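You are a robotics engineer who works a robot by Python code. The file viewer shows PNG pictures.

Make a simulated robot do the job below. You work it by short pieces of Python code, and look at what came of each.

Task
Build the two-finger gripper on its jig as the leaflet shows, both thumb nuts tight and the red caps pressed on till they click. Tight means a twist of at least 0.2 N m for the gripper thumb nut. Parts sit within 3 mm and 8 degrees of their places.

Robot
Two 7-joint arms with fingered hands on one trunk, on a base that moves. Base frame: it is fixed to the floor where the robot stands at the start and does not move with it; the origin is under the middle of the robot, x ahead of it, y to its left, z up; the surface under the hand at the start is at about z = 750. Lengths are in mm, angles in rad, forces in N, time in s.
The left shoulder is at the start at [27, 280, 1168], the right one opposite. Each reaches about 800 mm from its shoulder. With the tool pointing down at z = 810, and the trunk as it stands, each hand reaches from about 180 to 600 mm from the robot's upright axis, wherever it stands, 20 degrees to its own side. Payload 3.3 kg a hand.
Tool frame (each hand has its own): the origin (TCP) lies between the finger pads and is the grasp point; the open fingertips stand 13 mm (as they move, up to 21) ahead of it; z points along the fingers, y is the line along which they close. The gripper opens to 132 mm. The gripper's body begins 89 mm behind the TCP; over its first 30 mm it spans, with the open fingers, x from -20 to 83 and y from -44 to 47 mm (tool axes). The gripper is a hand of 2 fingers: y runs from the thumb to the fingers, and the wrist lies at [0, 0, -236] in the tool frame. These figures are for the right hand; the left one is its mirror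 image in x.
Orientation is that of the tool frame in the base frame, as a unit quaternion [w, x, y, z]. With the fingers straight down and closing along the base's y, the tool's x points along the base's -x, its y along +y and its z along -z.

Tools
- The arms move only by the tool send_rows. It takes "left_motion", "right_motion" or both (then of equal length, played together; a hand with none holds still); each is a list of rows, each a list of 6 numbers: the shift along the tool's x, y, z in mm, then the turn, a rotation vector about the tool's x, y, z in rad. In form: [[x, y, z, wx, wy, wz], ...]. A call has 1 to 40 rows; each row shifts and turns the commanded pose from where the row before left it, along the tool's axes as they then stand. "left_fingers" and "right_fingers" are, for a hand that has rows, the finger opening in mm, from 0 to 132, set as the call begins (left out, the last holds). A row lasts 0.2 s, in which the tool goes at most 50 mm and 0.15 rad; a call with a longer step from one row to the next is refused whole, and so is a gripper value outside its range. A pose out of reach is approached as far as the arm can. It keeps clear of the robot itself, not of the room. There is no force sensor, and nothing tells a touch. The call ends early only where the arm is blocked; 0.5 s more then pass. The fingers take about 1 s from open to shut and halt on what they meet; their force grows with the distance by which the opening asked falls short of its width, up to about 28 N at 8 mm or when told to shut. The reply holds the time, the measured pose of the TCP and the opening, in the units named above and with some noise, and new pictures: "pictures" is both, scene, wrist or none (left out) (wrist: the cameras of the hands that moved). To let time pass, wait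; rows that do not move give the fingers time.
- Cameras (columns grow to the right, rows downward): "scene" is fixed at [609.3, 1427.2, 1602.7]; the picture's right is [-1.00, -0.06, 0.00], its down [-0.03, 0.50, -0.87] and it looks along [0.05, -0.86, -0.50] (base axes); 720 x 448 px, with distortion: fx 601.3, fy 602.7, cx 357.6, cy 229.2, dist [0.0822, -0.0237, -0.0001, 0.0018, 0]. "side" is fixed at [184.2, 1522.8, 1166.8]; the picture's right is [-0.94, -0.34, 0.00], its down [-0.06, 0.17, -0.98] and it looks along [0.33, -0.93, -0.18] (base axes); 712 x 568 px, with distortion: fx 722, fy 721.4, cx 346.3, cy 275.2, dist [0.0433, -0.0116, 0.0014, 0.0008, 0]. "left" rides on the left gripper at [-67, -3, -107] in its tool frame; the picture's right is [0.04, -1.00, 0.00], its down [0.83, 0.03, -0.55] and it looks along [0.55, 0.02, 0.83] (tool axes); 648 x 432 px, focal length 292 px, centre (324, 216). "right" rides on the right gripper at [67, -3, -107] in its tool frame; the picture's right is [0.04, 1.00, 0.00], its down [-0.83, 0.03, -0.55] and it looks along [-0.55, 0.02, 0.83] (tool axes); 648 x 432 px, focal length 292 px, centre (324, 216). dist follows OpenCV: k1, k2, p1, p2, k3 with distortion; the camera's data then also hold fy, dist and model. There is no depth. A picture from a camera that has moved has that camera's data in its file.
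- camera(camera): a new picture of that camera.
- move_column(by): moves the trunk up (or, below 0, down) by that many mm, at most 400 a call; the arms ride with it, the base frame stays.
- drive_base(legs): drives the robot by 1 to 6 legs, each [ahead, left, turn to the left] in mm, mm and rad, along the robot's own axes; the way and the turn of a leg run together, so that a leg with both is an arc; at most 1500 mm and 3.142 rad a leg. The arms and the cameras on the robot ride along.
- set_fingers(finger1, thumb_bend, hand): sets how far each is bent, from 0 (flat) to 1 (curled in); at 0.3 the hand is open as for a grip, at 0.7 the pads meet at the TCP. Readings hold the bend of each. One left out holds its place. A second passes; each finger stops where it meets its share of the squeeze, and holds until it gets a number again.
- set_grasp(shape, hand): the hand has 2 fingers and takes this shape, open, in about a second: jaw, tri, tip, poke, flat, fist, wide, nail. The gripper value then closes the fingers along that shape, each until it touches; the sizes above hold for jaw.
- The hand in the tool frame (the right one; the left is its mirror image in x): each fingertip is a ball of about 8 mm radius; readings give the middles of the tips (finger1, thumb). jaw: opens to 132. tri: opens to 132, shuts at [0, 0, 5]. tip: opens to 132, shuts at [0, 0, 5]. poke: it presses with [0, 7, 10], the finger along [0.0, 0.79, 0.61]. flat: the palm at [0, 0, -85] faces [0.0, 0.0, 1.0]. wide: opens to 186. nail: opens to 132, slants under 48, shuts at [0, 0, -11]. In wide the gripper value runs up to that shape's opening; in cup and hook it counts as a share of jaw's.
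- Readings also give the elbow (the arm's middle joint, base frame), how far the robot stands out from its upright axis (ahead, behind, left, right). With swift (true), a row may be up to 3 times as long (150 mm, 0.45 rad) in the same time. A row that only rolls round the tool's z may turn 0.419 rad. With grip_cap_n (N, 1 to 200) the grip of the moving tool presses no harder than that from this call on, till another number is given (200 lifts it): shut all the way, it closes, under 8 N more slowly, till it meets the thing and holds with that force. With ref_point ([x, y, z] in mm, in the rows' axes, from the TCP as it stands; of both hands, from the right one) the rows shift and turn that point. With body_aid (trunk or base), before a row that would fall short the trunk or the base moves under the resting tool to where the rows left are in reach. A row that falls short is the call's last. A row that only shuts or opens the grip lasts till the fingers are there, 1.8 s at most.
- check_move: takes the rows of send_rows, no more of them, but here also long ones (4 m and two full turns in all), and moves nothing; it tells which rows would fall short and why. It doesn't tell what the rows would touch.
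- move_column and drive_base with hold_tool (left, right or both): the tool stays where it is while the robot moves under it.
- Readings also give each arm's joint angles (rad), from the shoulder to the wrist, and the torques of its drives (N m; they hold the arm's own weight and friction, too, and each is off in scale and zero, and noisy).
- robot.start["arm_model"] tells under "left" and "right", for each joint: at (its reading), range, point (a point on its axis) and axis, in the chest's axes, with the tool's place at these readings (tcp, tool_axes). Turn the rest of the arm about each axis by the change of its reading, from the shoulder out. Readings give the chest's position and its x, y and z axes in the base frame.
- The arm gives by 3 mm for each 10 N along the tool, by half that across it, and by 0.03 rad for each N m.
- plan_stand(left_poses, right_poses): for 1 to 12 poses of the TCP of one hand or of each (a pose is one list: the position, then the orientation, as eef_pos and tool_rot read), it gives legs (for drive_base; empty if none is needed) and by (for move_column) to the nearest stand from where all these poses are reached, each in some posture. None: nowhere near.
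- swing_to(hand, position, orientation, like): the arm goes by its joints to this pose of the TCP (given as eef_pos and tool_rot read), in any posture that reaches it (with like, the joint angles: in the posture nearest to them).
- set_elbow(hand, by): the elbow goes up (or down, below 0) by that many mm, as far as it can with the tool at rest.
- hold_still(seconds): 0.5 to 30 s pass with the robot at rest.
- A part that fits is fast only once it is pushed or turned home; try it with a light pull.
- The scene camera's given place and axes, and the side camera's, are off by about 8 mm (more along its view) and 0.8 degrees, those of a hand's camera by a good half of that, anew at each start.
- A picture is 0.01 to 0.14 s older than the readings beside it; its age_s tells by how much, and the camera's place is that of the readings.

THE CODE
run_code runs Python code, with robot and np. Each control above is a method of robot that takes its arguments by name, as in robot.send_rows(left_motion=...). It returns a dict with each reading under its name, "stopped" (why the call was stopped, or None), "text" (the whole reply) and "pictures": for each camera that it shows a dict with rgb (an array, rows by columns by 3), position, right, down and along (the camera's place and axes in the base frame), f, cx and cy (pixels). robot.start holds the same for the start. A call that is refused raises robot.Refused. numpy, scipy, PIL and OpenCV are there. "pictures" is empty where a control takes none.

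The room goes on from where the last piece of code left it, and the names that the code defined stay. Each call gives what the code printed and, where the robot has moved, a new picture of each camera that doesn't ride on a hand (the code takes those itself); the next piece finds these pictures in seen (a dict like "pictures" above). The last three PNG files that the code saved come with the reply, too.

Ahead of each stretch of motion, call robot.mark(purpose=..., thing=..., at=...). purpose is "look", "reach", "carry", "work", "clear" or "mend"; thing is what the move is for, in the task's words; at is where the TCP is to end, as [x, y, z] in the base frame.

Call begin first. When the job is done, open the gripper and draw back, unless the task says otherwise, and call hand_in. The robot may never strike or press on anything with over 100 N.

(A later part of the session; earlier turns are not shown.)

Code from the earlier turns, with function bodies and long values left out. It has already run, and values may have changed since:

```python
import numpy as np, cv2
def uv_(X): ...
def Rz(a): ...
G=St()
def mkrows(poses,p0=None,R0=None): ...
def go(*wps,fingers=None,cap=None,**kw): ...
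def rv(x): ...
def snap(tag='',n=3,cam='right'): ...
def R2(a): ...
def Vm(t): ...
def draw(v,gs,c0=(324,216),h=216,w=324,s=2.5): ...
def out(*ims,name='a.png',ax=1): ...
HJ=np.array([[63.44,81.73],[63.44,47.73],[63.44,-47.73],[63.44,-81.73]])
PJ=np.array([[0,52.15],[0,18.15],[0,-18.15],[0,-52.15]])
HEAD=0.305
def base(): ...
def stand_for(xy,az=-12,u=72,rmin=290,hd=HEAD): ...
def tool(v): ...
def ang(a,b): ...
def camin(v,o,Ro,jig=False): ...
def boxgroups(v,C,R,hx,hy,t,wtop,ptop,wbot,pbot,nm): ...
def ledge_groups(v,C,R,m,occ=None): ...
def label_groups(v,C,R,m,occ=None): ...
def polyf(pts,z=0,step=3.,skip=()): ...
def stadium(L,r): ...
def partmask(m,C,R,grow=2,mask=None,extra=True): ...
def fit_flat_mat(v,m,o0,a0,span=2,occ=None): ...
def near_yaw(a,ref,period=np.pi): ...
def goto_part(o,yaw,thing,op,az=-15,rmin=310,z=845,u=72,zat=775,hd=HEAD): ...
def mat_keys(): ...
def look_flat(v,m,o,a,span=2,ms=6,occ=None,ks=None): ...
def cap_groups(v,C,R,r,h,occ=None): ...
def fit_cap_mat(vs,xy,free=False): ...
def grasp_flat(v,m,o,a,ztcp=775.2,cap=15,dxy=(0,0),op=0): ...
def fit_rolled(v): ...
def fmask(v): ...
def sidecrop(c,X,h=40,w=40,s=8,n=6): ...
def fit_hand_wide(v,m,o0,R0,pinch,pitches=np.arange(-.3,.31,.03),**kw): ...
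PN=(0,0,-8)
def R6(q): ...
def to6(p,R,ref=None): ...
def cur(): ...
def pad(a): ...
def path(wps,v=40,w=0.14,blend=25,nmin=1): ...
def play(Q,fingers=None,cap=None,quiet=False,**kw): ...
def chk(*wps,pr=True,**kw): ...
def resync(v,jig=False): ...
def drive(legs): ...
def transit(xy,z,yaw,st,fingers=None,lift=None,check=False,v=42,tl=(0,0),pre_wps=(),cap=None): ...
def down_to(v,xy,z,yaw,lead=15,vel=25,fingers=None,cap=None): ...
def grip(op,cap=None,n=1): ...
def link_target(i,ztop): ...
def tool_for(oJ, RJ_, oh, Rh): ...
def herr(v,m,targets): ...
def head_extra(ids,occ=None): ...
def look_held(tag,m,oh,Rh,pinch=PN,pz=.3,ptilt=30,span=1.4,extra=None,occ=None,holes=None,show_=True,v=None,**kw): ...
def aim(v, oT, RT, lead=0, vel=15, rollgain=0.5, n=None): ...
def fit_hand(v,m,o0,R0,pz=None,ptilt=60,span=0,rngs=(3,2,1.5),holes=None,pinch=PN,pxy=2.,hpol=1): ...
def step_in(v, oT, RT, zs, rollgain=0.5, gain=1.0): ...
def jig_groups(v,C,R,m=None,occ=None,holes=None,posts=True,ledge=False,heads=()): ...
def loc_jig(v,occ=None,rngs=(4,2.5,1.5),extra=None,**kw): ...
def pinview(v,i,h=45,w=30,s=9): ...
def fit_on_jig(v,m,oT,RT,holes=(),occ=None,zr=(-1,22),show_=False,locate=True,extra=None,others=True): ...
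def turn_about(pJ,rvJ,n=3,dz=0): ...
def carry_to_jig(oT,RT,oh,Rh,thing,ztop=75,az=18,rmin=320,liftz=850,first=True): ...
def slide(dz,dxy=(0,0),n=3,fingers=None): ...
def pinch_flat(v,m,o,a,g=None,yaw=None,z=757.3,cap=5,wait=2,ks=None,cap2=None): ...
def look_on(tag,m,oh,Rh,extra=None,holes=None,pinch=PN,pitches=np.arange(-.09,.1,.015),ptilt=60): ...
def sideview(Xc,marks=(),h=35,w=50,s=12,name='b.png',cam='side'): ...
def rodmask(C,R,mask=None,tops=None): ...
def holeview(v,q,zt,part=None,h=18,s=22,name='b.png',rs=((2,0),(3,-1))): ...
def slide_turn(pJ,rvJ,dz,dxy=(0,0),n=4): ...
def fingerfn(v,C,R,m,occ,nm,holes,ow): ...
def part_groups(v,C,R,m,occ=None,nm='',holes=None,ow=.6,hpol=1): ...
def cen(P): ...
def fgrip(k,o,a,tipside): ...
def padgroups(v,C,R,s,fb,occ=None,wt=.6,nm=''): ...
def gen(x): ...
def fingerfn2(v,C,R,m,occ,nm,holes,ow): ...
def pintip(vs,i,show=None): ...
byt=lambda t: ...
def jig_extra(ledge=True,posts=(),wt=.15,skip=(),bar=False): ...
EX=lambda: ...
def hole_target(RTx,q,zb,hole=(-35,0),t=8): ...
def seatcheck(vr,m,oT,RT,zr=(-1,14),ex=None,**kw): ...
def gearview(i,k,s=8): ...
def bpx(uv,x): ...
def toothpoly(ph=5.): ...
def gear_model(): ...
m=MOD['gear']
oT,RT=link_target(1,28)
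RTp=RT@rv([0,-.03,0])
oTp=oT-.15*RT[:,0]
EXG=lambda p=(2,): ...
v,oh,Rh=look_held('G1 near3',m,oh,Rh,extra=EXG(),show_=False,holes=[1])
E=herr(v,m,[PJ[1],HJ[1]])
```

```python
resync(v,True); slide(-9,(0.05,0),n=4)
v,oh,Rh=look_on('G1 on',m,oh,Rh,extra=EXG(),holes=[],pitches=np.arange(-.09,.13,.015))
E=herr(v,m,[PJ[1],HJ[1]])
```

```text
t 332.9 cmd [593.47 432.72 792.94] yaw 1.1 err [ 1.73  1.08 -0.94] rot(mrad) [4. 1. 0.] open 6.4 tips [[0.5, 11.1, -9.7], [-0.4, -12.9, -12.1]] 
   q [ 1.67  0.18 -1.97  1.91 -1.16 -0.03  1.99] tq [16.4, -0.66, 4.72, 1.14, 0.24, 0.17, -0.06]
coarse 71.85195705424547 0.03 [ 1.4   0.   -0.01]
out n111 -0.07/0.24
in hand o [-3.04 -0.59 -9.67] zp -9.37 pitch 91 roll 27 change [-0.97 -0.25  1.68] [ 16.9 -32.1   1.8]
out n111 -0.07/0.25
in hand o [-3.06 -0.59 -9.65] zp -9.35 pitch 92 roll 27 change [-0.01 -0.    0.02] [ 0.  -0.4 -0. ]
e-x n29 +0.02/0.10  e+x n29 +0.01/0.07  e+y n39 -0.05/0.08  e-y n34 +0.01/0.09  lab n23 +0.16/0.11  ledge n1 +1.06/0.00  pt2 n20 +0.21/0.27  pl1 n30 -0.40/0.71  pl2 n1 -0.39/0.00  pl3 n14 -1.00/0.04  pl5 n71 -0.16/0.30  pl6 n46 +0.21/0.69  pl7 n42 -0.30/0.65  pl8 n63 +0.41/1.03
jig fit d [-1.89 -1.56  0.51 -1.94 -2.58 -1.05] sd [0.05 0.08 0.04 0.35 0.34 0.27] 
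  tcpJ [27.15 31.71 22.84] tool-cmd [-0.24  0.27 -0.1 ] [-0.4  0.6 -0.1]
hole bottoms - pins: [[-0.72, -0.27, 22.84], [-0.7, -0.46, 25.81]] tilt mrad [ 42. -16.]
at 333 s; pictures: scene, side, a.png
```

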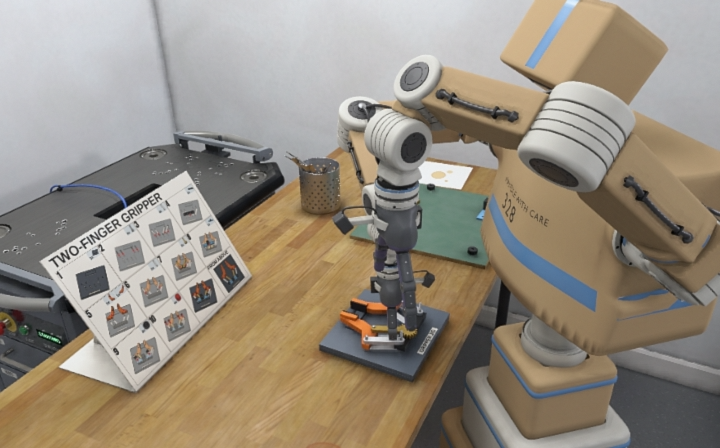

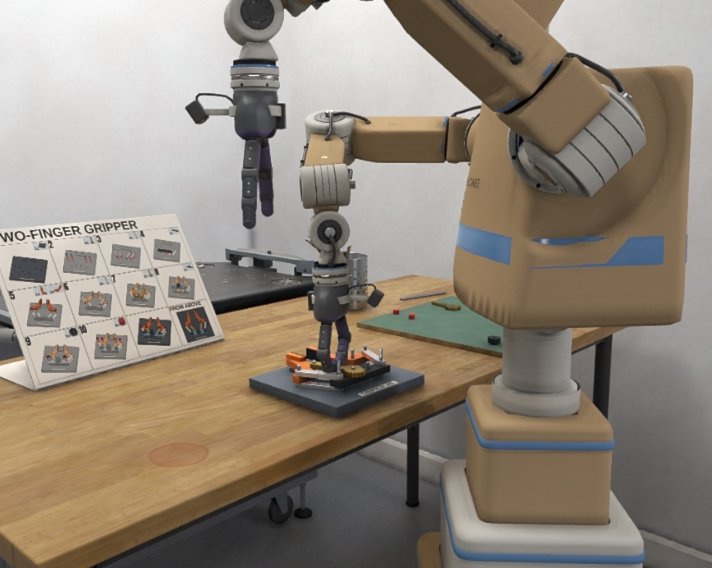

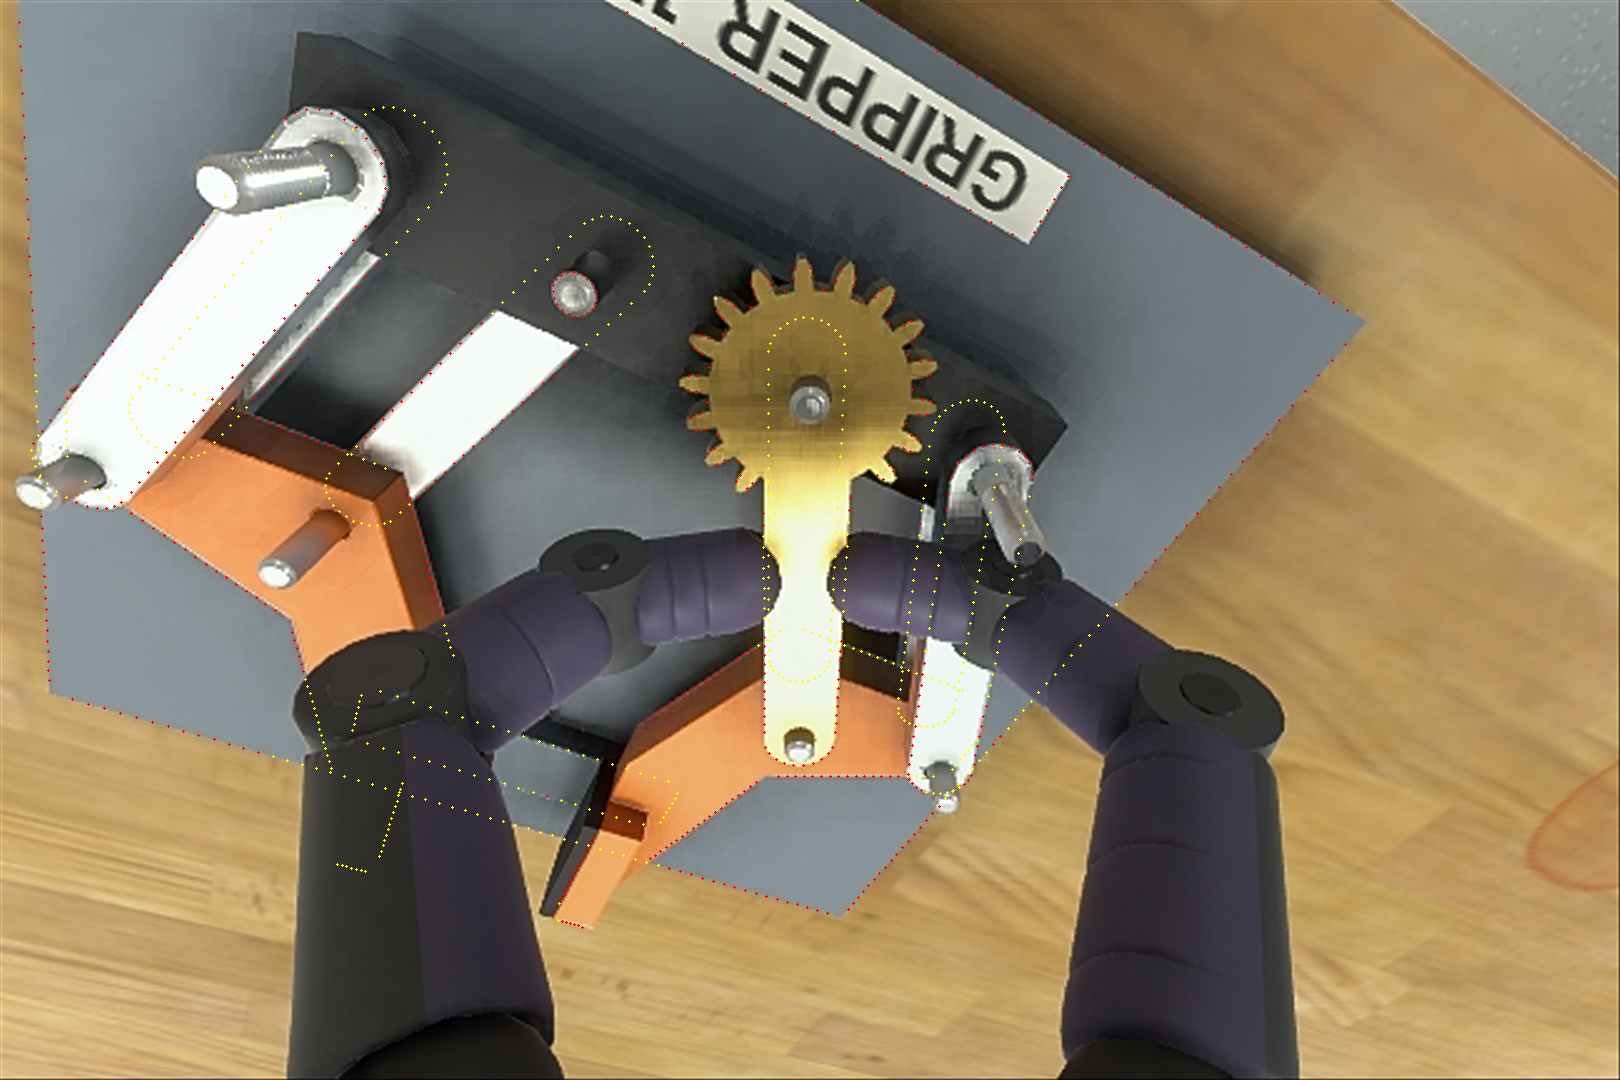

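```python
robot.mark(purpose='clear',thing='gear link',at=(G.p+[0,0,40]).tolist())
grip(22,5)
vr=snap('G1 released'); res=seatcheck(vr,m,oT,RT,ex=EXG())
```

```text
t 334.1 cmd [593.47 432.72 792.94] yaw 1.1 err [ 1.73  1.28 -0.94] rot(mrad) [4. 1. 2.] open 22.3 tips [[0.2, 18.4, -11.2], [-1.1, -19.8, -11.3]] 
   q [ 1.67  0.18 -1.97  1.91 -1.16 -0.03  1.99] tq [15.94, -0.82, 3.98, 0.5, -0.02, -0.06, 0.02]
e-x n29 -0.01/0.10  e+x n27 -0.01/0.12  e+y n39 -0.02/0.09  e-y n34 +0.02/0.11  lab n23 +0.14/0.10  ledge n5 -0.06/0.12  pt2 n18 +0.19/0.31  pl1 n30 -0.56/0.46  pl2 n1 -0.33/0.00  pl3 n14 -0.99/0.05  pl5 n72 -0.23/0.33  pl6 n39 +0.22/0.69  pl7 n46 -0.62/0.94  pl8 n62 +0.52/1.10
jig fit d [-1.81 -1.72  0.58 -1.08 -2.34 -1.99] sd [0.06 0.08 0.04 0.36 0.35 0.28] 
  tcpJ [27.14 31.74 22.93] tool-cmd [-0.24  0.3  -0.01] [0.8 0.3 0.2]
out n129 +0.17/0.12
on jig: dz 0.18 pitch 3 roll -3 mrad; holes dz [np.float64(0.28), np.float64(0.09)] sd [0.17 0.3  0.53]
at 334 s; pictures: scene, side, a.png
```

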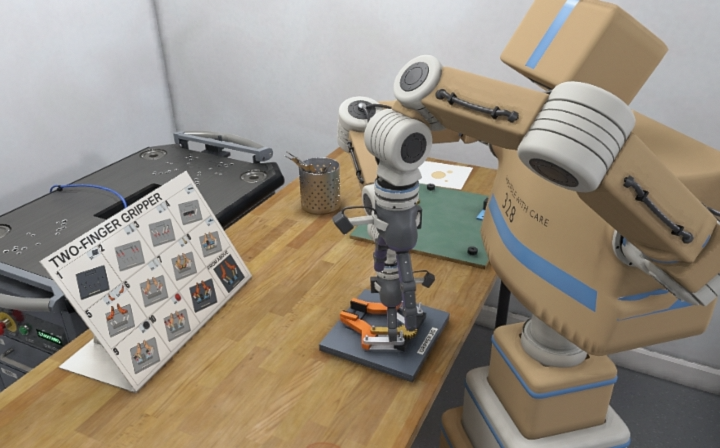

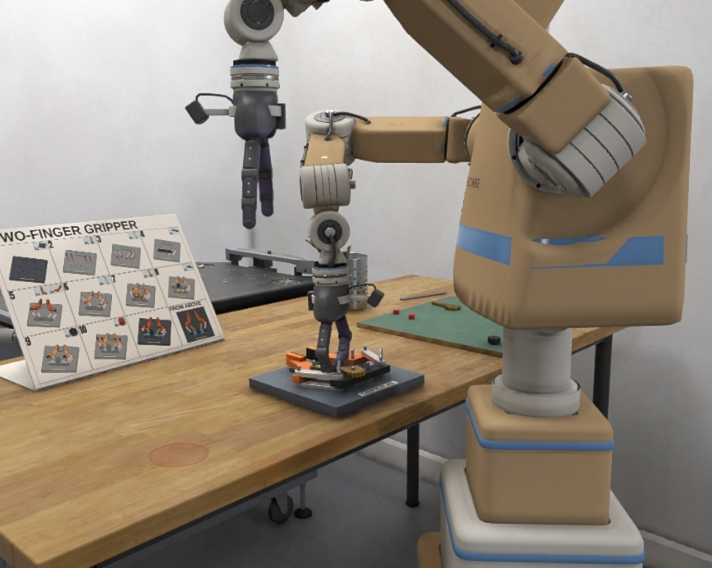

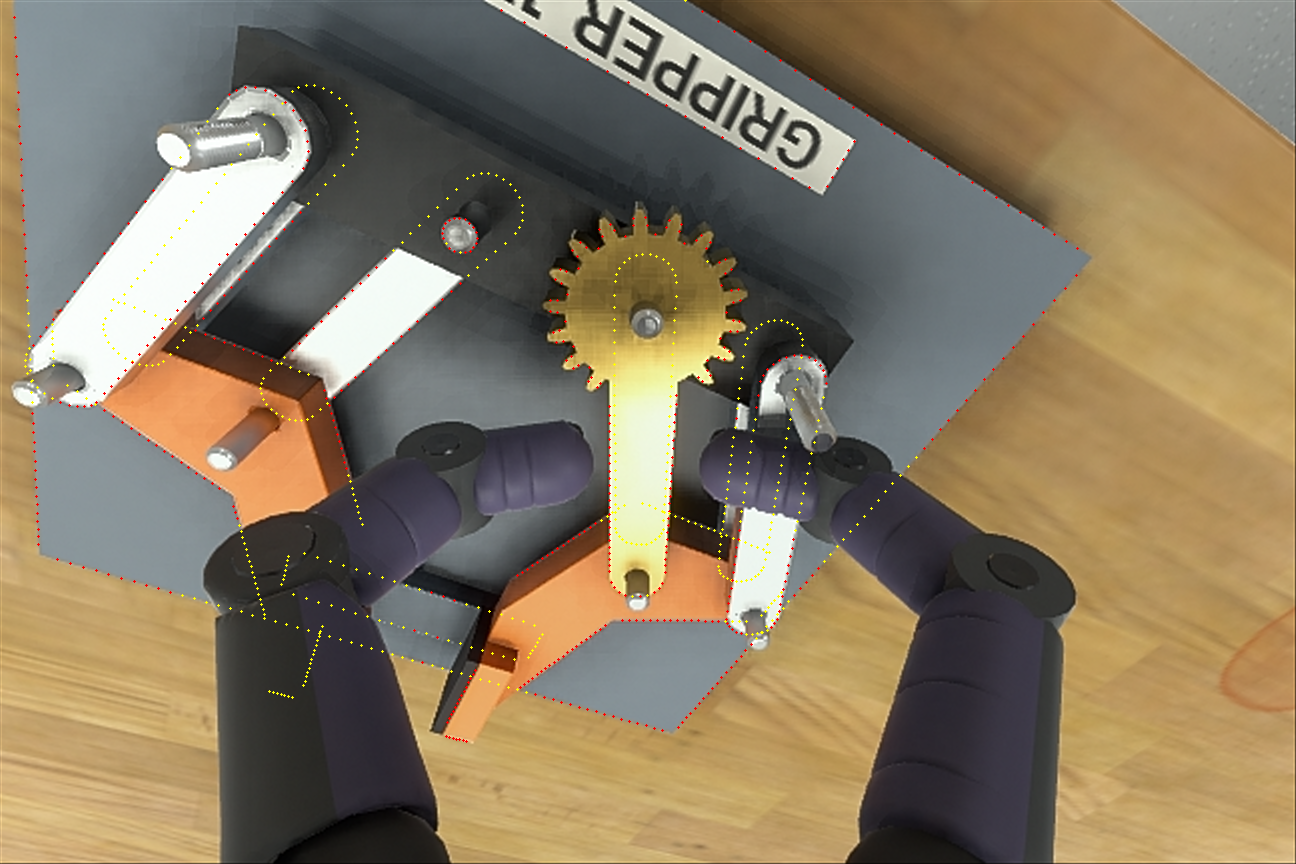

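```python
G.placed.append((m,oT,RT)); resync(vr,True)
o=np.array([559.06,-234.2,769.]); a=np.radians(-36.05); yaw=a; g=o-4.5*np.array([np.cos(a),np.sin(a),0])
for az in (-10,-15,-20,-25):
    st,r_,az_=stand_for(g,az=az,rmin=310); print(st,r_,az_,uv_(st[:2]),'j7',1.39+1.06*np.radians(az_+10)-yaw)
oT,RT=link_target(2,28); p,tR=tool_for(np.r_[oT[:2],74],RT,oh,Rh); print(to6(p,tR))
for rm in (320,305,295):
  for u in (72,50):
    st,r_,az_=stand_for(p,az=15,rmin=rm,u=u); print(rm,u,st,r_,az_,'j7',1.39+1.06*np.radians(az_+10)-to6(p,tR)[3])
```

```text
[ 68.92 -22.01   0.3 ] 379.89861376959095 -10.000000000000005 [72.    7.05] j7 2.0191911953439554
[83.46 11.76  0.3 ] 362.4644862182493 -15.000000000000002 [72.   43.82] j7 1.9266887449882562
[96.82 42.8   0.3 ] 349.10059317232276 -20.000000000000004 [72.  77.6] j7 1.8341862946325567
[109.33  71.83   0.3 ] 339.1766506489375 -25.000000000000004 [ 72.   109.22] j7 1.7416838442768572
[569.74 375.36 834.69  -0.85  -0.03   0.09]
320 72 [248.22 394.34   0.3 ] 320 31.110569067639886 j7 3.0006097513965218
320 50 [231.22 410.48   0.3 ] 320 26.912021279675326 j7 2.922934559732077
305 72 [254.48 408.88   0.3 ] 305 30.18630911673005 j7 2.9835104893515623
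305 50 [237.66 425.44   0.3 ] 305 25.75070408802228 j7 2.901449622558456
295 72 [258.68 418.61   0.3 ] 295 29.51471281238677 j7 2.971085628591245
295 50 [241.99 435.48   0.3 ] 295 24.90449853488232 j7 2.885794405124446
at 334 s; pictures: none, as the robot has not moved
```

```python
def carry_to_jig(oT,RT,oh,Rh,thing,ztop=75,az=18,rmin=320,liftz=850,u=72,hd=HEAD,steps=(0,3,9,17),vel=42):
    p,tR=tool_for(np.r_[oT[:2],ztop],RT,oh,Rh); q=to6(p,tR); pe,_=tool_for(oT,RT,oh,Rh)
    st,r_,az_=stand_for(p,az=az,rmin=rmin,u=u,hd=hd); print('stand',st,r_,az_,'q',q)
    robot.mark(purpose='carry',thing=thing,at=pe.tolist())
    s=cur(); Q0=[s+[0,0,k,0,0,0] for k in steps]
    b=base(); d=st[2]-b[2]; pre=b[:2]+R2(-d)@(p[:2]-st[:2])
    p0=G.p.copy()
    G.p=Q0[-1][:3].copy(); wps=[(*s[:2],liftz,*s[3:]),(*pre,p[2],q[3]-d,*q[4:])]
    Q=path(wps,v=vel,blend=20); G.p=p0
    rows=mkrows([(q_[:3],R6(q_)) for q_ in Q0+list(Q)]); t=robot.check_move(right_motion=rows[:40])['text'].split('\n')[0]
    if 'every row' not in t: print('not reachable',t); return None
    r=play(Q0+list(Q),quiet=True)
    if r['stopped']: return None
    b=base(); d=st[2]-b[2]
    return drive([[*np.linalg.solve(Vm(d),R2(-b[2])@(st[:2]-b[:2])),d]])
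s=cur(); st,r_,az_=stand_for(g,az=-20,rmin=310)
robot.mark(purpose='reach',thing='gear link',at=[g[0],g[1],758])
r=transit(g,845,yaw,st,lift=852,pre_wps=[s+[0,0,30,0,0,0]])
if r: v=snap('above G2'); o,a=look_flat(v,m,o,a)
```

```text
base [90.7  46.5   0.31] None
t 340.5 cmd [ 550.66 -225.55  845.  ] yaw -35.8 err [ 4.44 -2.35 -3.9 ] rot(mrad) [3. 3. 2.] open 21.9 tips [[-0.9, 19.3, -10.0], [-1.1, -19.8, -11.3]] 
   q [ 1.91  1.02 -2.08  1.9  -1.29  0.07  1.77] tq [14.34, -2.3, 4.41, 0.52, 0.01, -0.12, 0.02]
G2a n24 -0.15/0.10  G2b n24 -0.18/0.12
mat fit d [0.69 1.46 0.23 0.89 0.72 0.97] sd [0.6  0.66 0.56 3.71 3.53 1.12] 
  tool-cmd [ 5.17 -0.62 -3.38] [3.6 4.  3.2]
h0 n28 -0.14/0.10  h1 n28 -0.17/0.15  out n132 +0.10/0.17
part [ 559.18 -234.24  769.  ] ang -35.97 in tool [-7.8  -4.66 72.58] dyaw -0.39 tcp [ 555.84 -226.17  841.62]
at 341 s; pictures: scene, side, a.png
```

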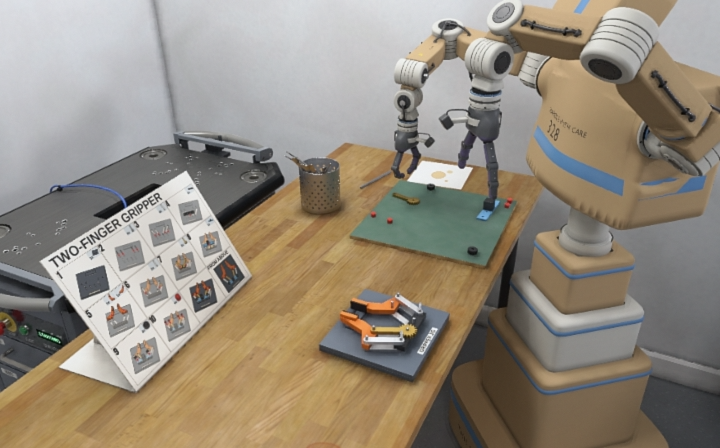

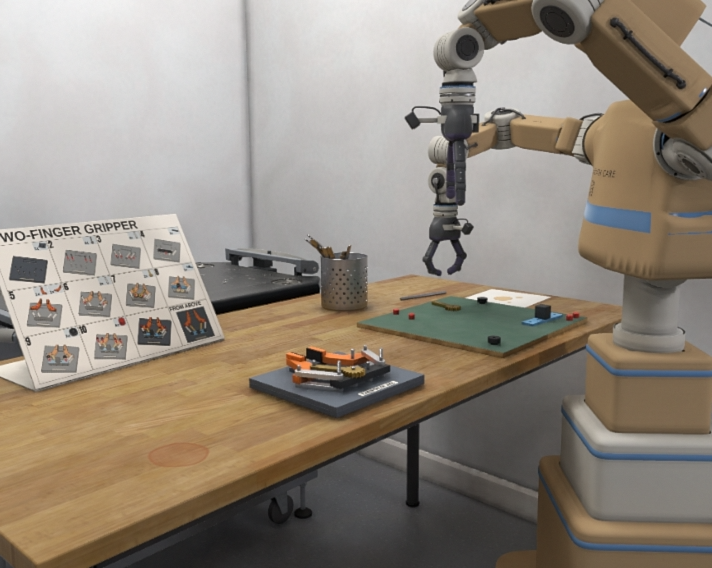

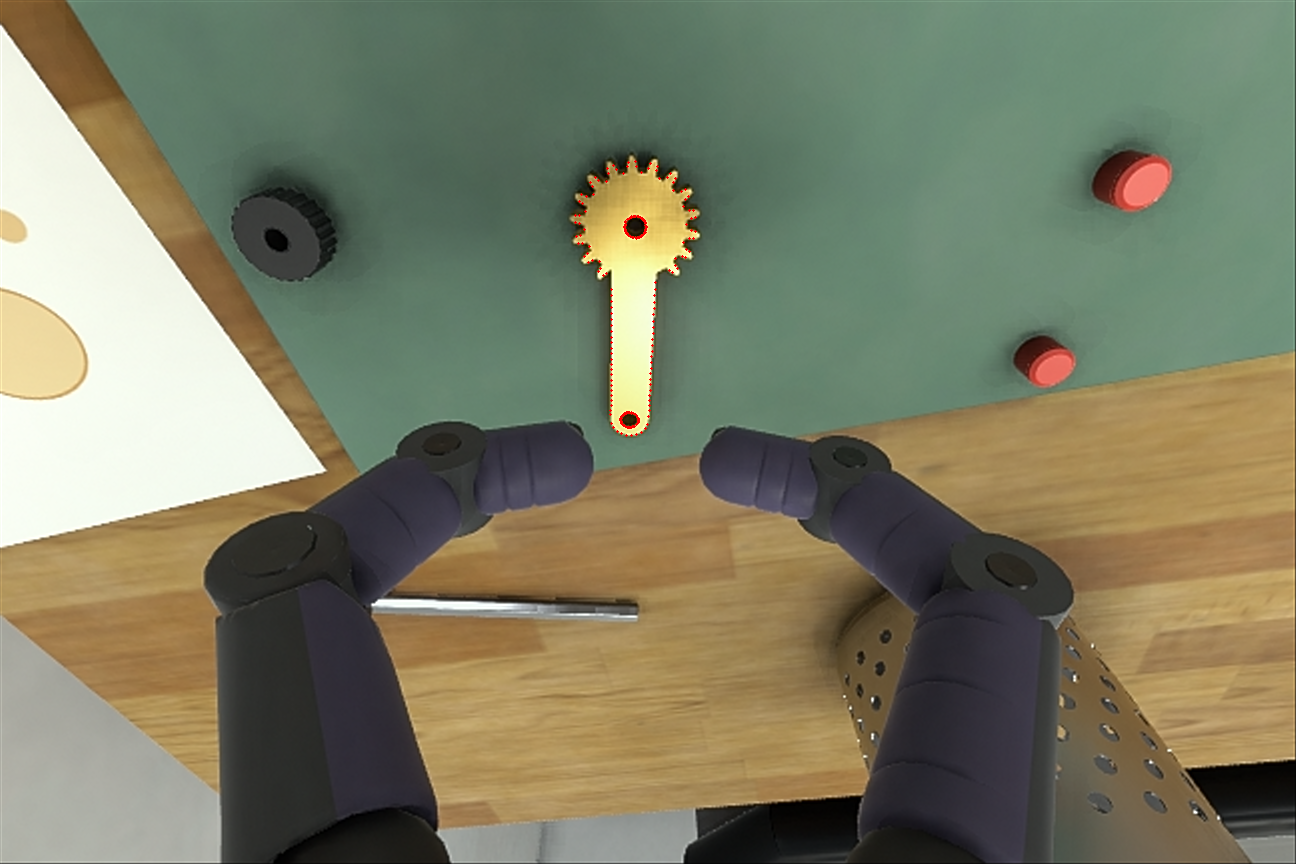

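```python
yaw=near_yaw(a,G.yaw); g=o-5*np.array([np.cos(a),np.sin(a),0])
down_to(v,g,771,yaw)
v=snap('G2 low'); o,a=look_flat(v,m,o,a,ms=3)
```

```text
t 342.5 cmd [ 555.14 -231.3   771.  ] yaw -36.0 err [-2.04 -4.2   0.3 ] rot(mrad) [ 2. -1. -2.] open 21.9 tips [[-0.9, 19.3, -10.0], [-1.1, -19.8, -11.3]] 
   q [ 1.7   1.01 -2.11  1.8  -1.11 -0.05  1.71] tq [14.24, -1.25, 4.24, 0.24, 0.0, 0.07, -0.05]
G2a n24 -0.05/0.09  G2b n24 -0.08/0.13
mat fit d [0.69 1.92 0.02 0.93 0.87 0.19] sd [0.31 0.39 0.5  3.67 3.4  0.78] 
  tool-cmd [-1.17 -2.31  0.37] [ 3.2 -0.2 -2. ]
h0 n28 -0.04/0.11  h1 n28 -0.04/0.17  out n132 +0.17/0.22
part [ 559.17 -234.25  769.  ] ang -36.01 in tool [-4.59  2.54  2.37] dyaw 0.07 tcp [ 553.97 -233.61  771.37]
at 343 s; pictures: scene, side, a.png
```

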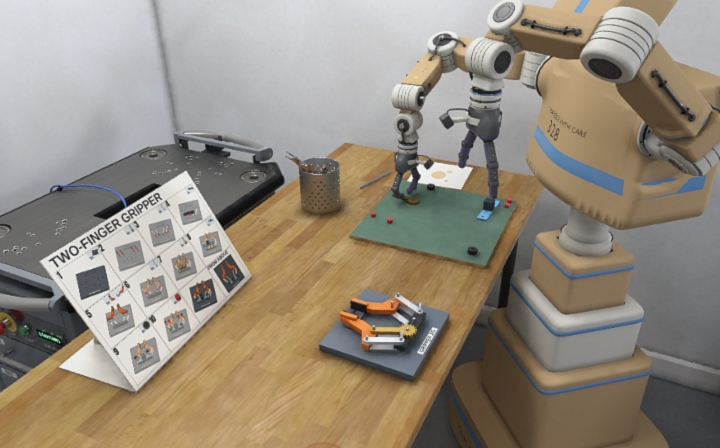

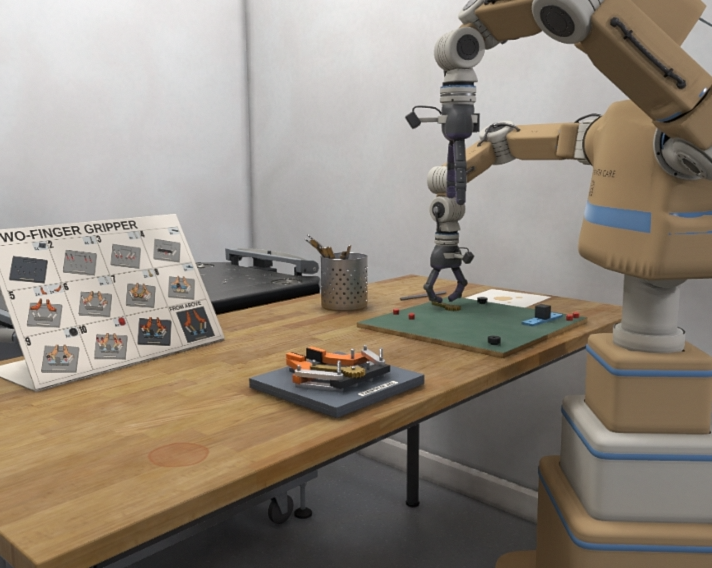

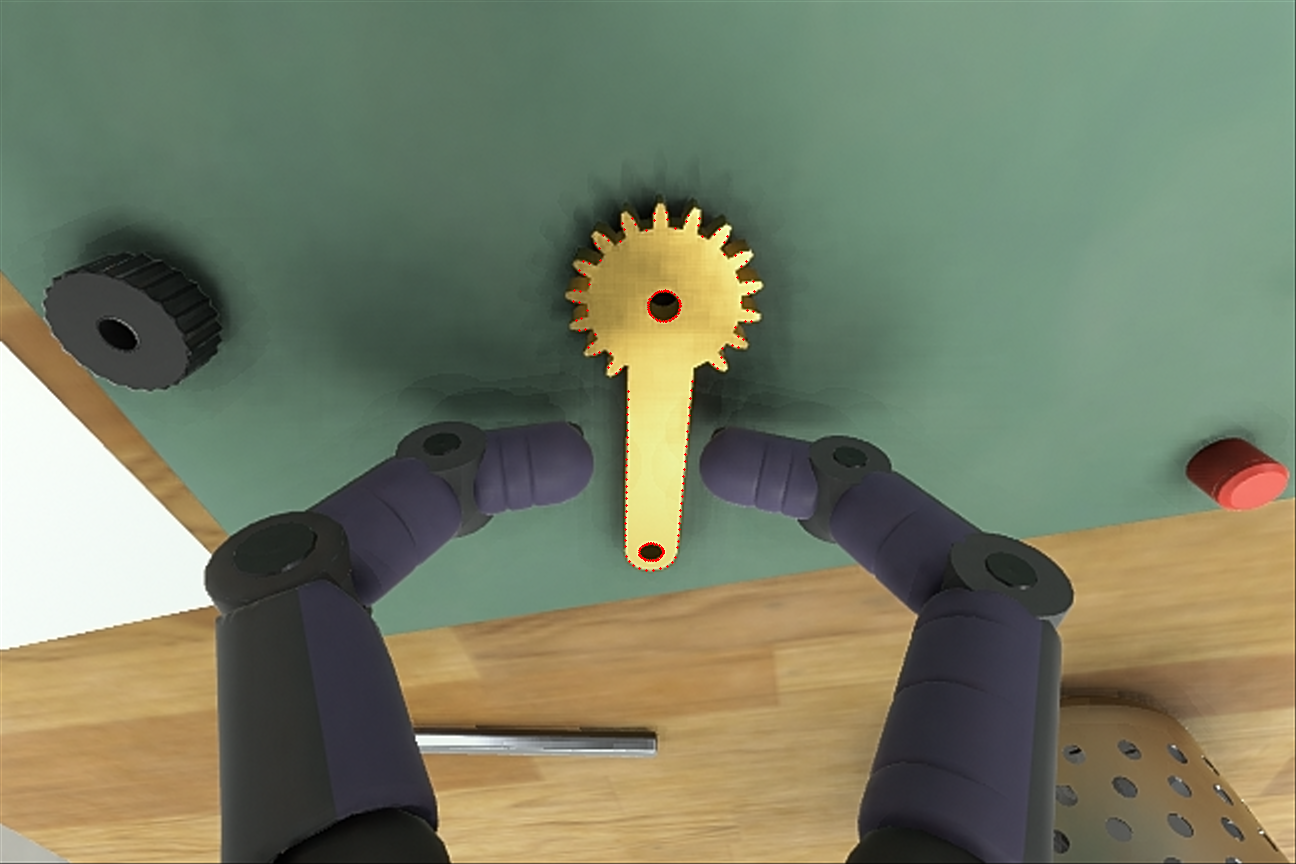

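```python
yaw=near_yaw(a,G.yaw); g=o-5*np.array([np.cos(a),np.sin(a),0])+.4*np.array([-np.sin(a),np.cos(a),0])
G.gone.add('G2')
resync(v); s=cur(); t=np.r_[g[:2],757.2,yaw,0,0]
play([np.r_[t[:2],s[2]+(t[2]-s[2])*k,t[3:]] for k in (.15,.5,.85,1)])
grip(0,5); grip(0,9,3)
vg=snap('G2 gripped'); o,a,gs=fit_flat_mat(vg,m,o,a,2.8); tp,tR=tool(vg); oh,Rh=tR.T@(o-tp),tR.T@Rz(a); print(tp,oh); out(draw(vg,gs,s=2),name='b.png')
assert G.last['right_opening']>8 and abs(oh[1])<2.5 and oh[2]<-9.8
pe,_=tool_for(oT,RT,oh,Rh)
robot.mark(purpose='carry',thing='gear link',at=pe.tolist())
s=cur(); play([s+[0,0,k,0,0,0] for k in (2,7,15,23)])
v=snap('G2 lifted'); G.zp=(-10.8,1.); G.rollsd=60
oh,Rh=fit_hand_wide(v,m,oh,Rh,PN,pitches=np.arange(-.21,.1,.03))
out(draw(v,v['pgs'],s=2))
```

```text
t 343.5 cmd [ 555.36 -230.99  757.2 ] yaw -36.0 err [-0.06 -0.61  2.2 ] rot(mrad) [-4. -5. -2.] open 22.4 tips [[0.1, 19.2, -11.3], [-1.1, -19.8, -11.3]] 
   q [ 1.66  0.98 -2.11  1.77 -1.09 -0.07  1.7 ] tq [11.74, -0.8, 3.13, 0.13, -0.13, 0.09, 0.01]
t 344.2 cmd [ 555.36 -230.99  757.2 ] yaw -36.0 err [-0.86 -1.71  1.1 ] rot(mrad) [-4. -5. -2.] open 13.7 tips [[0.0, 14.2, -10.8], [0.3, -15.3, -11.3]] 
   q [ 1.66  0.98 -2.11  1.77 -1.09 -0.07  1.7 ] tq [13.34, -1.4, 3.85, 0.24, -0.1, 0.1, 0.03]
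t 345.0 cmd [ 555.36 -230.99  757.2 ] yaw -36.0 err [ 0.24 -1.41  0.9 ] rot(mrad) [-5. -3. -2.] open 11.2 tips [[-0.1, 11.7, -12.0], [0.3, -13.8, -12.5]] 
   q [ 1.66  0.98 -2.11  1.77 -1.08 -0.07  1.7 ] tq [14.08, -0.9, 4.03, 0.88, -0.01, 0.17, 0.02]
h0 n28 +0.05/0.13  h1 n28 -0.03/0.48  out n109 +0.27/0.21
[ 555.47 -232.3   758.06] [ -5.31  -1.32 -10.92]
t 346.3 cmd [ 555.36 -230.99  780.2 ] yaw -36.0 err [-0.96 -0.51 -0.5 ] rot(mrad) [-3. -3. -2.] open 10.4 tips [[0.3, 11.1, -12.4], [0.3, -13.8, -12.5]] 
   q [ 1.72  1.   -2.11  1.81 -1.13 -0.04  1.73] tq [14.09, -1.86, 4.2, 0.06, 0.08, 0.03, -0.06]
coarse 100.51480337773754 -0.12 [ 0.    0.   -1.34]
h0 n28 -0.01/0.09  h1 n28 -0.14/0.11  out n112 +0.11/0.19
in hand o [ -4.8   -1.28 -11.52] zp -11.04 pitch 101 roll -11 change [ 0.19  0.   -0.06] [-7.6 14.8  0.6]
at 346 s; pictures: scene, side, b.png, a.png
```

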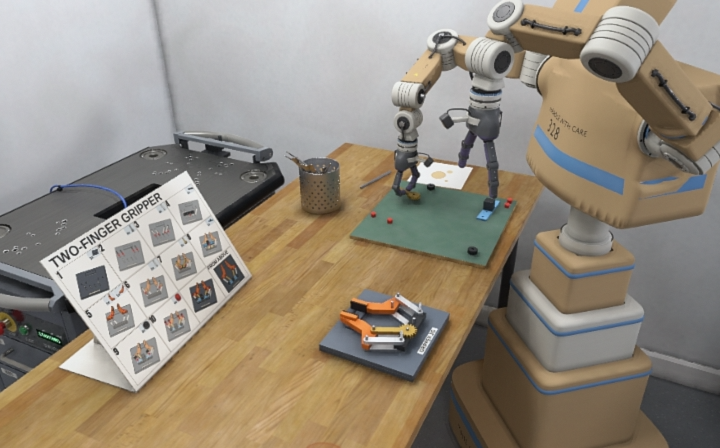

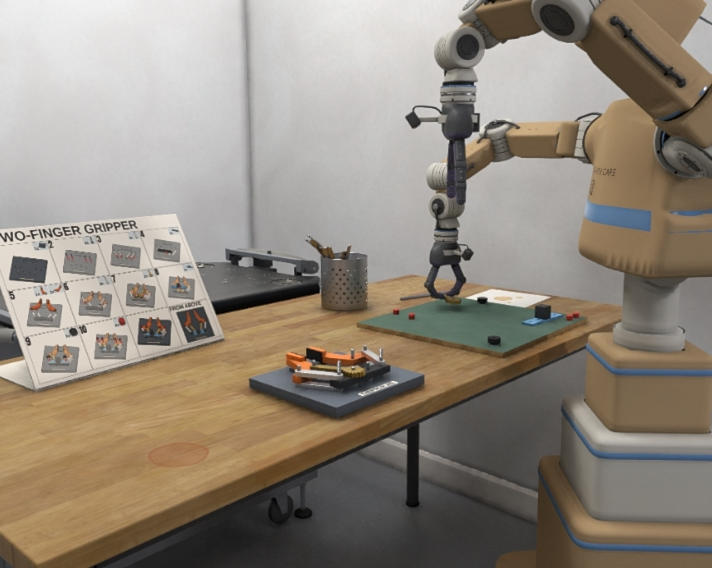

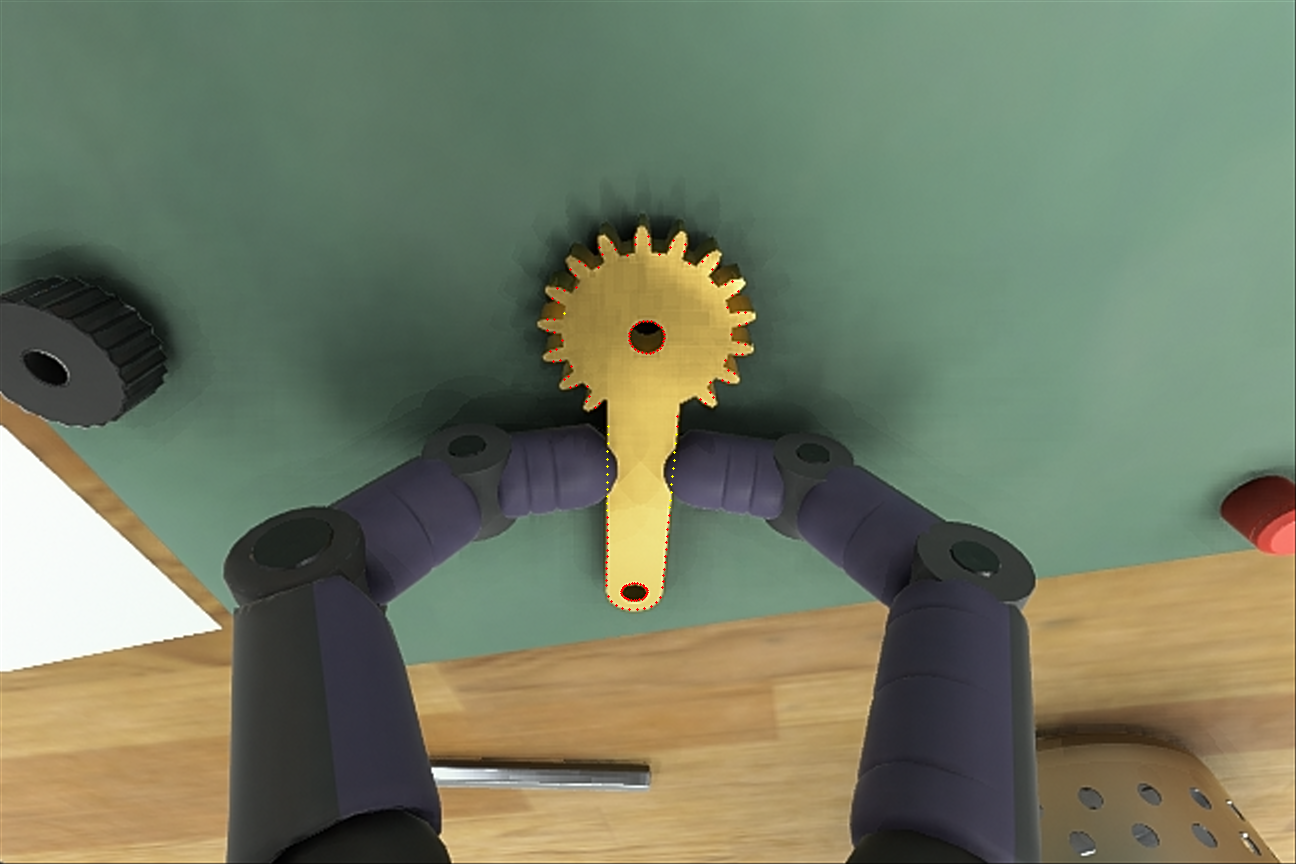

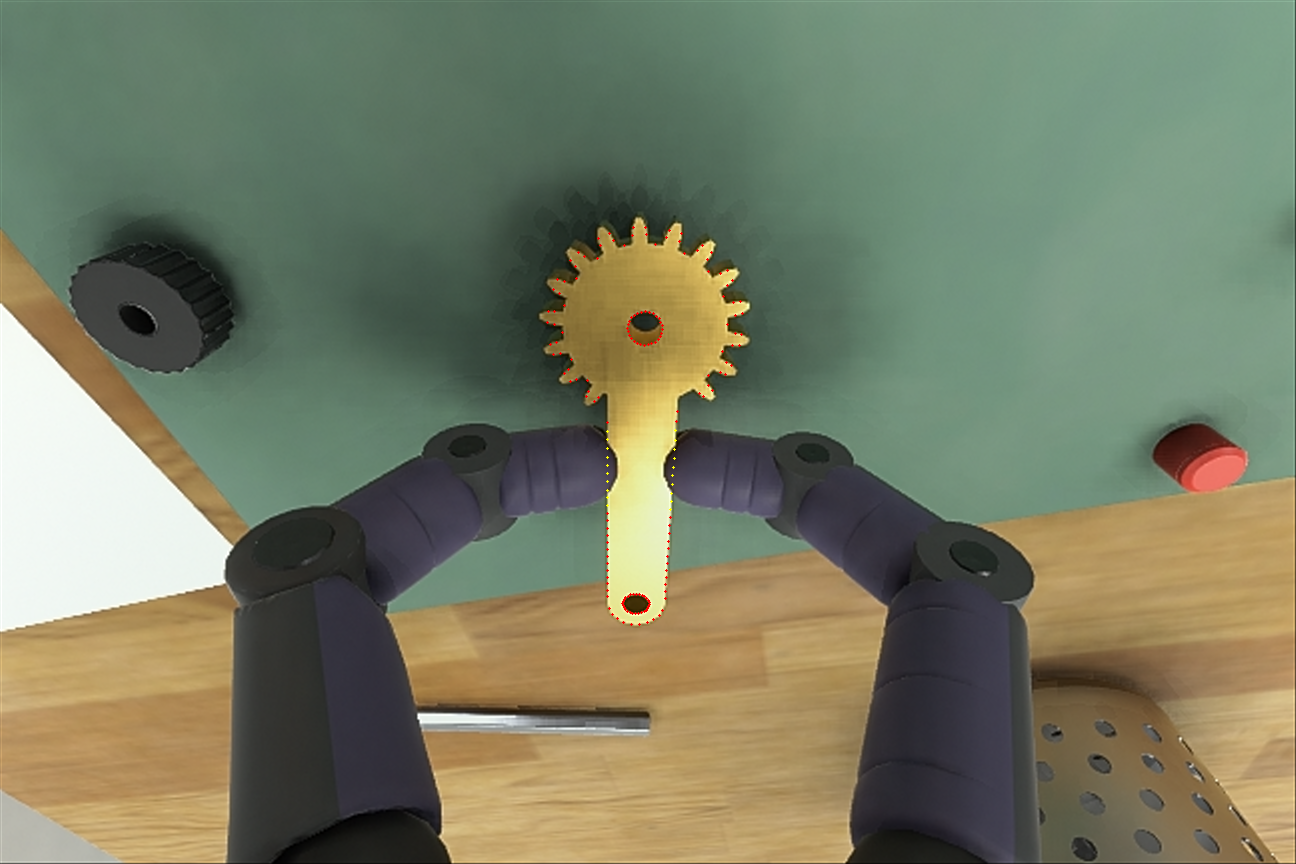

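```python
G.zp=(-11.0,.4); G.rollsd=20
RTp=RT@rv([0,-.02,0]); oTp=oT-.12*RT[:,0]
r=carry_to_jig(oTp,RTp,oh,Rh,'gear link',ztop=76,az=15,rmin=305,u=50,steps=(3,9,17))
if r:
    v=snap('G2 above jig'); oh,Rh=fit_hand_wide(v,m,oh,Rh,PN,pitches=np.arange(-.12,.1,.03))
    v,oh,Rh=look_held('',m,oh,Rh,extra=EXG(()),v=v,span=0)
    E=herr(v,m,[PJ[2],HJ[2]])
```

```text
stand [237.82 425.81   0.3 ] 305 26.078908456218407 q [568.7  376.99 834.9   -0.85   0.01   0.08]
base [244.7  419.9    0.31] None
t 352.7 cmd [575.63 371.42 834.9 ] yaw -48.5 err [-4.53  4.58 -0.2 ] rot(mrad) [-3. -4.  7.] open 10.1 tips [[-0.4, 11.3, -11.6], [0.3, -13.8, -12.5]] 
   q [ 1.75  0.35 -1.86  2.12 -1.22  0.02  2.89] tq [15.71, -1.18, 4.4, 0.99, 0.17, 0.03, 0.09]
coarse 86.74393364690161 -0.06 [ 0.    0.7  -1.34]
h0 n17 -0.06/0.08  h1 n28 -0.25/0.16  out n109 +0.15/0.18
in hand o [ -4.71  -0.84 -11.69] zp -10.90 pitch 164 roll 3 change [-0.13 -0.35  0.14] [15.6 -3.7  7.8]
h0 n17 -0.06/0.08  h1 n28 -0.25/0.15  out n109 +0.15/0.18
in hand o [ -4.71  -0.84 -11.68] zp -10.90 pitch 164 roll 3 change [-0. -0.  0.] [ 0.1 -0.   0. ]
e-x n31 -0.03/0.10  e+x n28 -0.05/0.08  e+y n48 +0.01/0.10  e-y n43 +0.05/0.11  lab n26 +0.04/0.09  pl5 n46 +0.10/0.46  pl6 n43 -0.33/0.68  pl7 n66 -0.77/0.87  pl8 n26 -0.37/0.61  pl9 n127 +0.28/0.74
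jig fit d [-0.99 -1.03 -0.53 -3.22 -1.79 -1.08] sd [0.11 0.14 0.07 0.59 0.53 0.32] 
  tcpJ [ 29.35 -30.85  64.5 ] tool-cmd [-5.27  3.29 -0.4 ] [-6.5 -3.6  5.2]
hole bottoms - pins: [[2.91, -1.83, 64.68], [3.09, -0.75, 71.02]] tilt mrad [ 91. -17.]
at 353 s; pictures: scene, side, a.png
```

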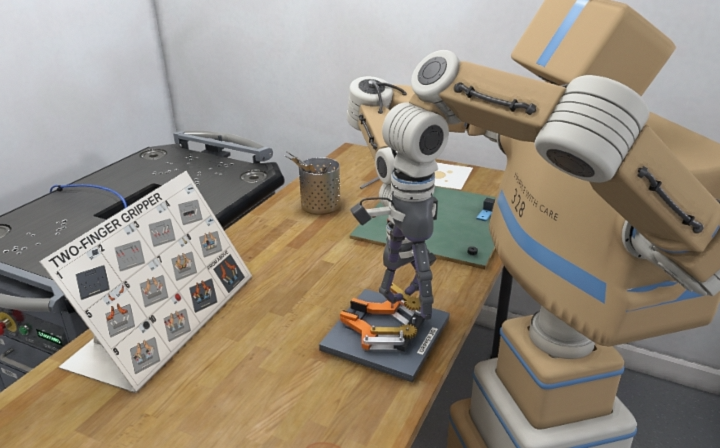

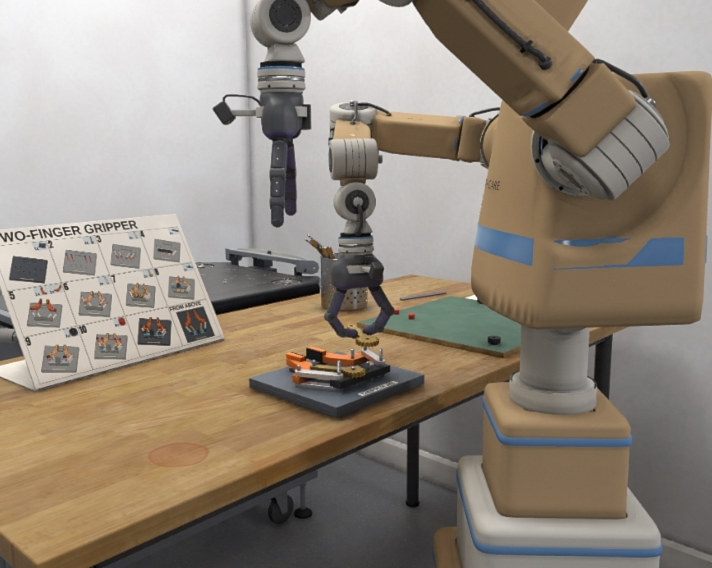

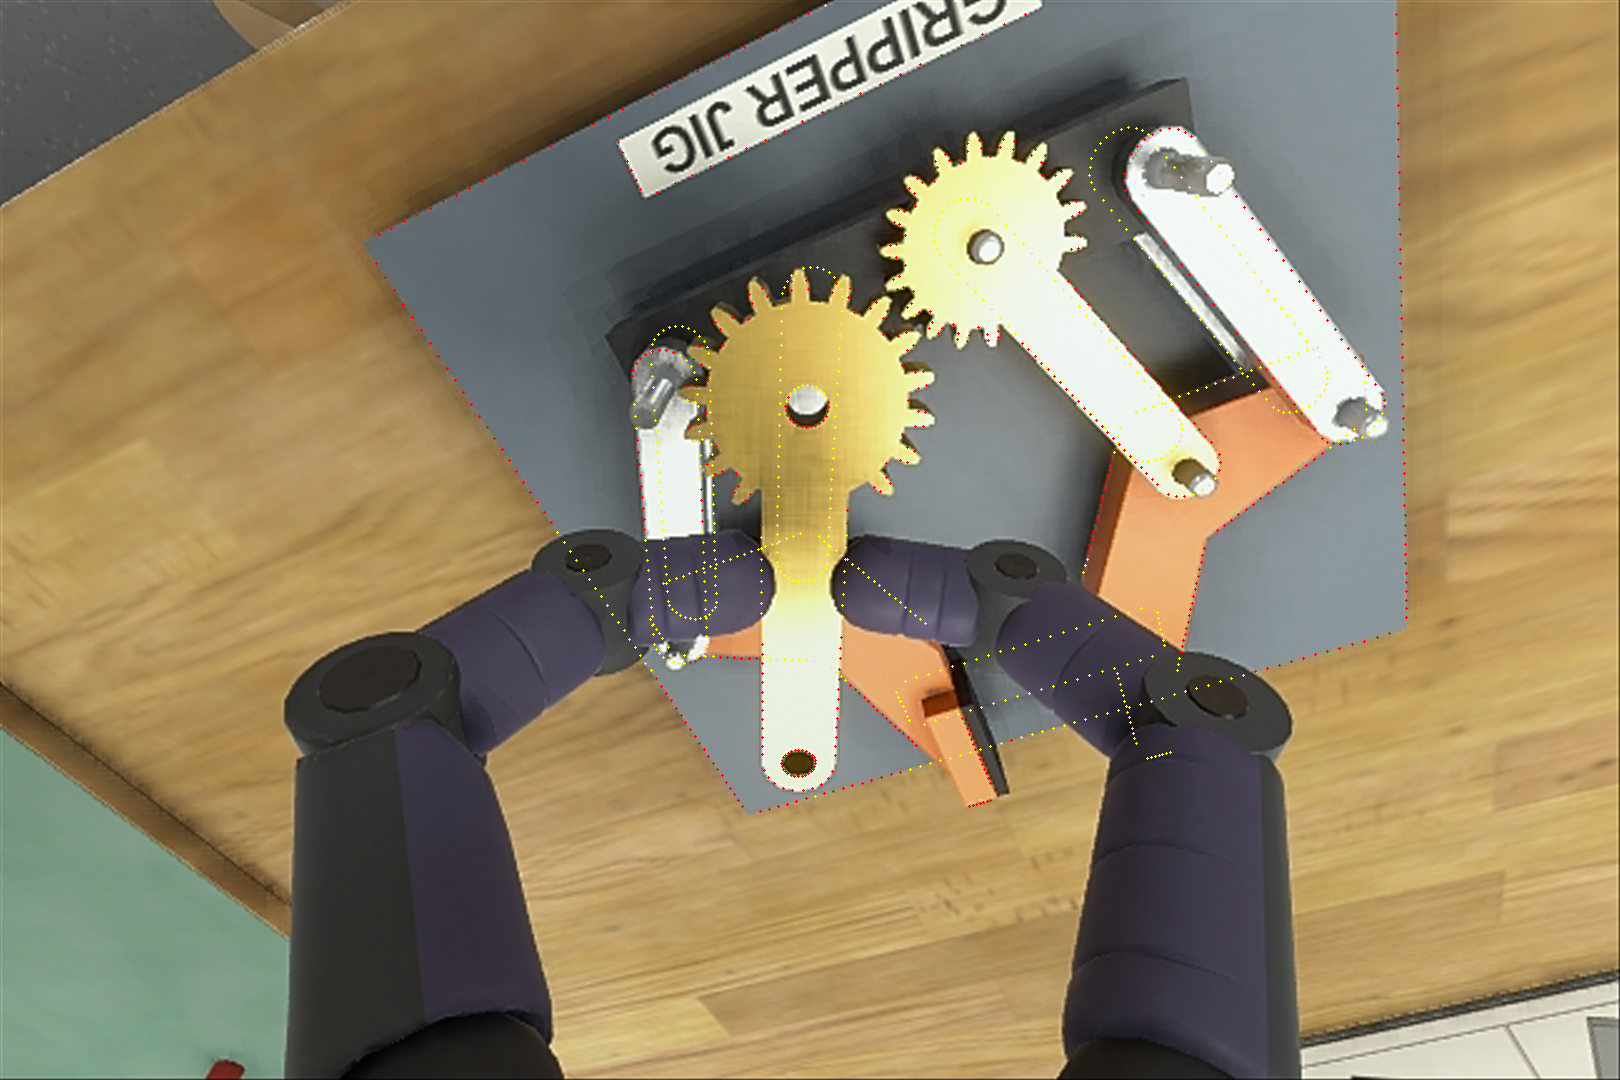

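```python
RTp=RT@rv([0,-.015,0]); oTp=oT-.1*RT[:,0]
resync(v,True); q=to6(*tool_for(np.r_[oTp[:2],48.0],RTp,oh,Rh)); print(q)
assert chk(q+[0,0,11,0,0,0],q,v=12,blend=6)
go(q+[0,0,11,0,0,0],q,v=12,blend=6,cap=11.5)
v,oh,Rh=look_on('G2 near',m,oh,Rh,extra=EXG(()),pitches=np.arange(-.06,.031,.015))
E=herr(v,m,[PJ[2],HJ[2]]); holeview(v,PJ[2],33,(m,0))
```

```text
[568.09 377.34 807.15  -0.85  -0.     0.15]
4 every row is in reach
t 354.3 cmd [568.09 377.34 807.15] yaw -49.0 err [ 1.61  0.56 -0.15] rot(mrad) [ 1.  1. -3.] open 8.3 tips [[0.2, 10.9, -11.3], [0.3, -13.8, -12.5]] 
   q [ 1.66  0.41 -1.89  2.08 -1.15 -0.06  2.81] tq [16.47, -1.32, 4.9, 0.65, 0.28, 0.06, 0.01]
coarse 109.01395470888514 0.0 [ 0.    0.   -0.01]
h0 n28 -0.12/0.13  h1 n28 -0.25/0.13  out n111 +0.21/0.21
in hand o [ -4.68  -0.78 -11.12] zp -10.30 pitch 168 roll 19 change [0.01 0.   0.6 ] [16.1 -4.   1.6]
h0 n28 -0.12/0.13  h1 n28 -0.25/0.13  out n111 +0.21/0.21
in hand o [ -4.68  -0.78 -11.12] zp -10.30 pitch 168 roll 19 change [-0. -0.  0.] [ 0. -0.  0.]
e-x n34 -0.07/0.10  e+x n28 -0.07/0.07  e+y n44 +0.01/0.10  e-y n40 +0.07/0.09  lab n27 +0.04/0.08  ledge n2 +0.26/0.48  pl2 n14 -0.38/0.18  pl5 n34 -0.02/0.45  pl6 n61 -0.37/1.61  pl7 n63 -0.85/0.64  pl8 n40 +0.07/0.78  pl9 n112 +0.21/0.93
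jig fit d [-1.16 -0.53  0.37 -3.   -1.62 -0.76] sd [0.08 0.11 0.05 0.47 0.43 0.29] 
  tcpJ [ 26.51 -28.76  38.01] tool-cmd [0.49 0.43 0.86] [-2.7  0.3 -3.9]
hole bottoms - pins: [[0.22, 0.62, 39.59], [0.13, 0.45, 41.04]] tilt mrad [ 21. -18.]
at 354 s; pictures: scene, side, a.png, b.png
```

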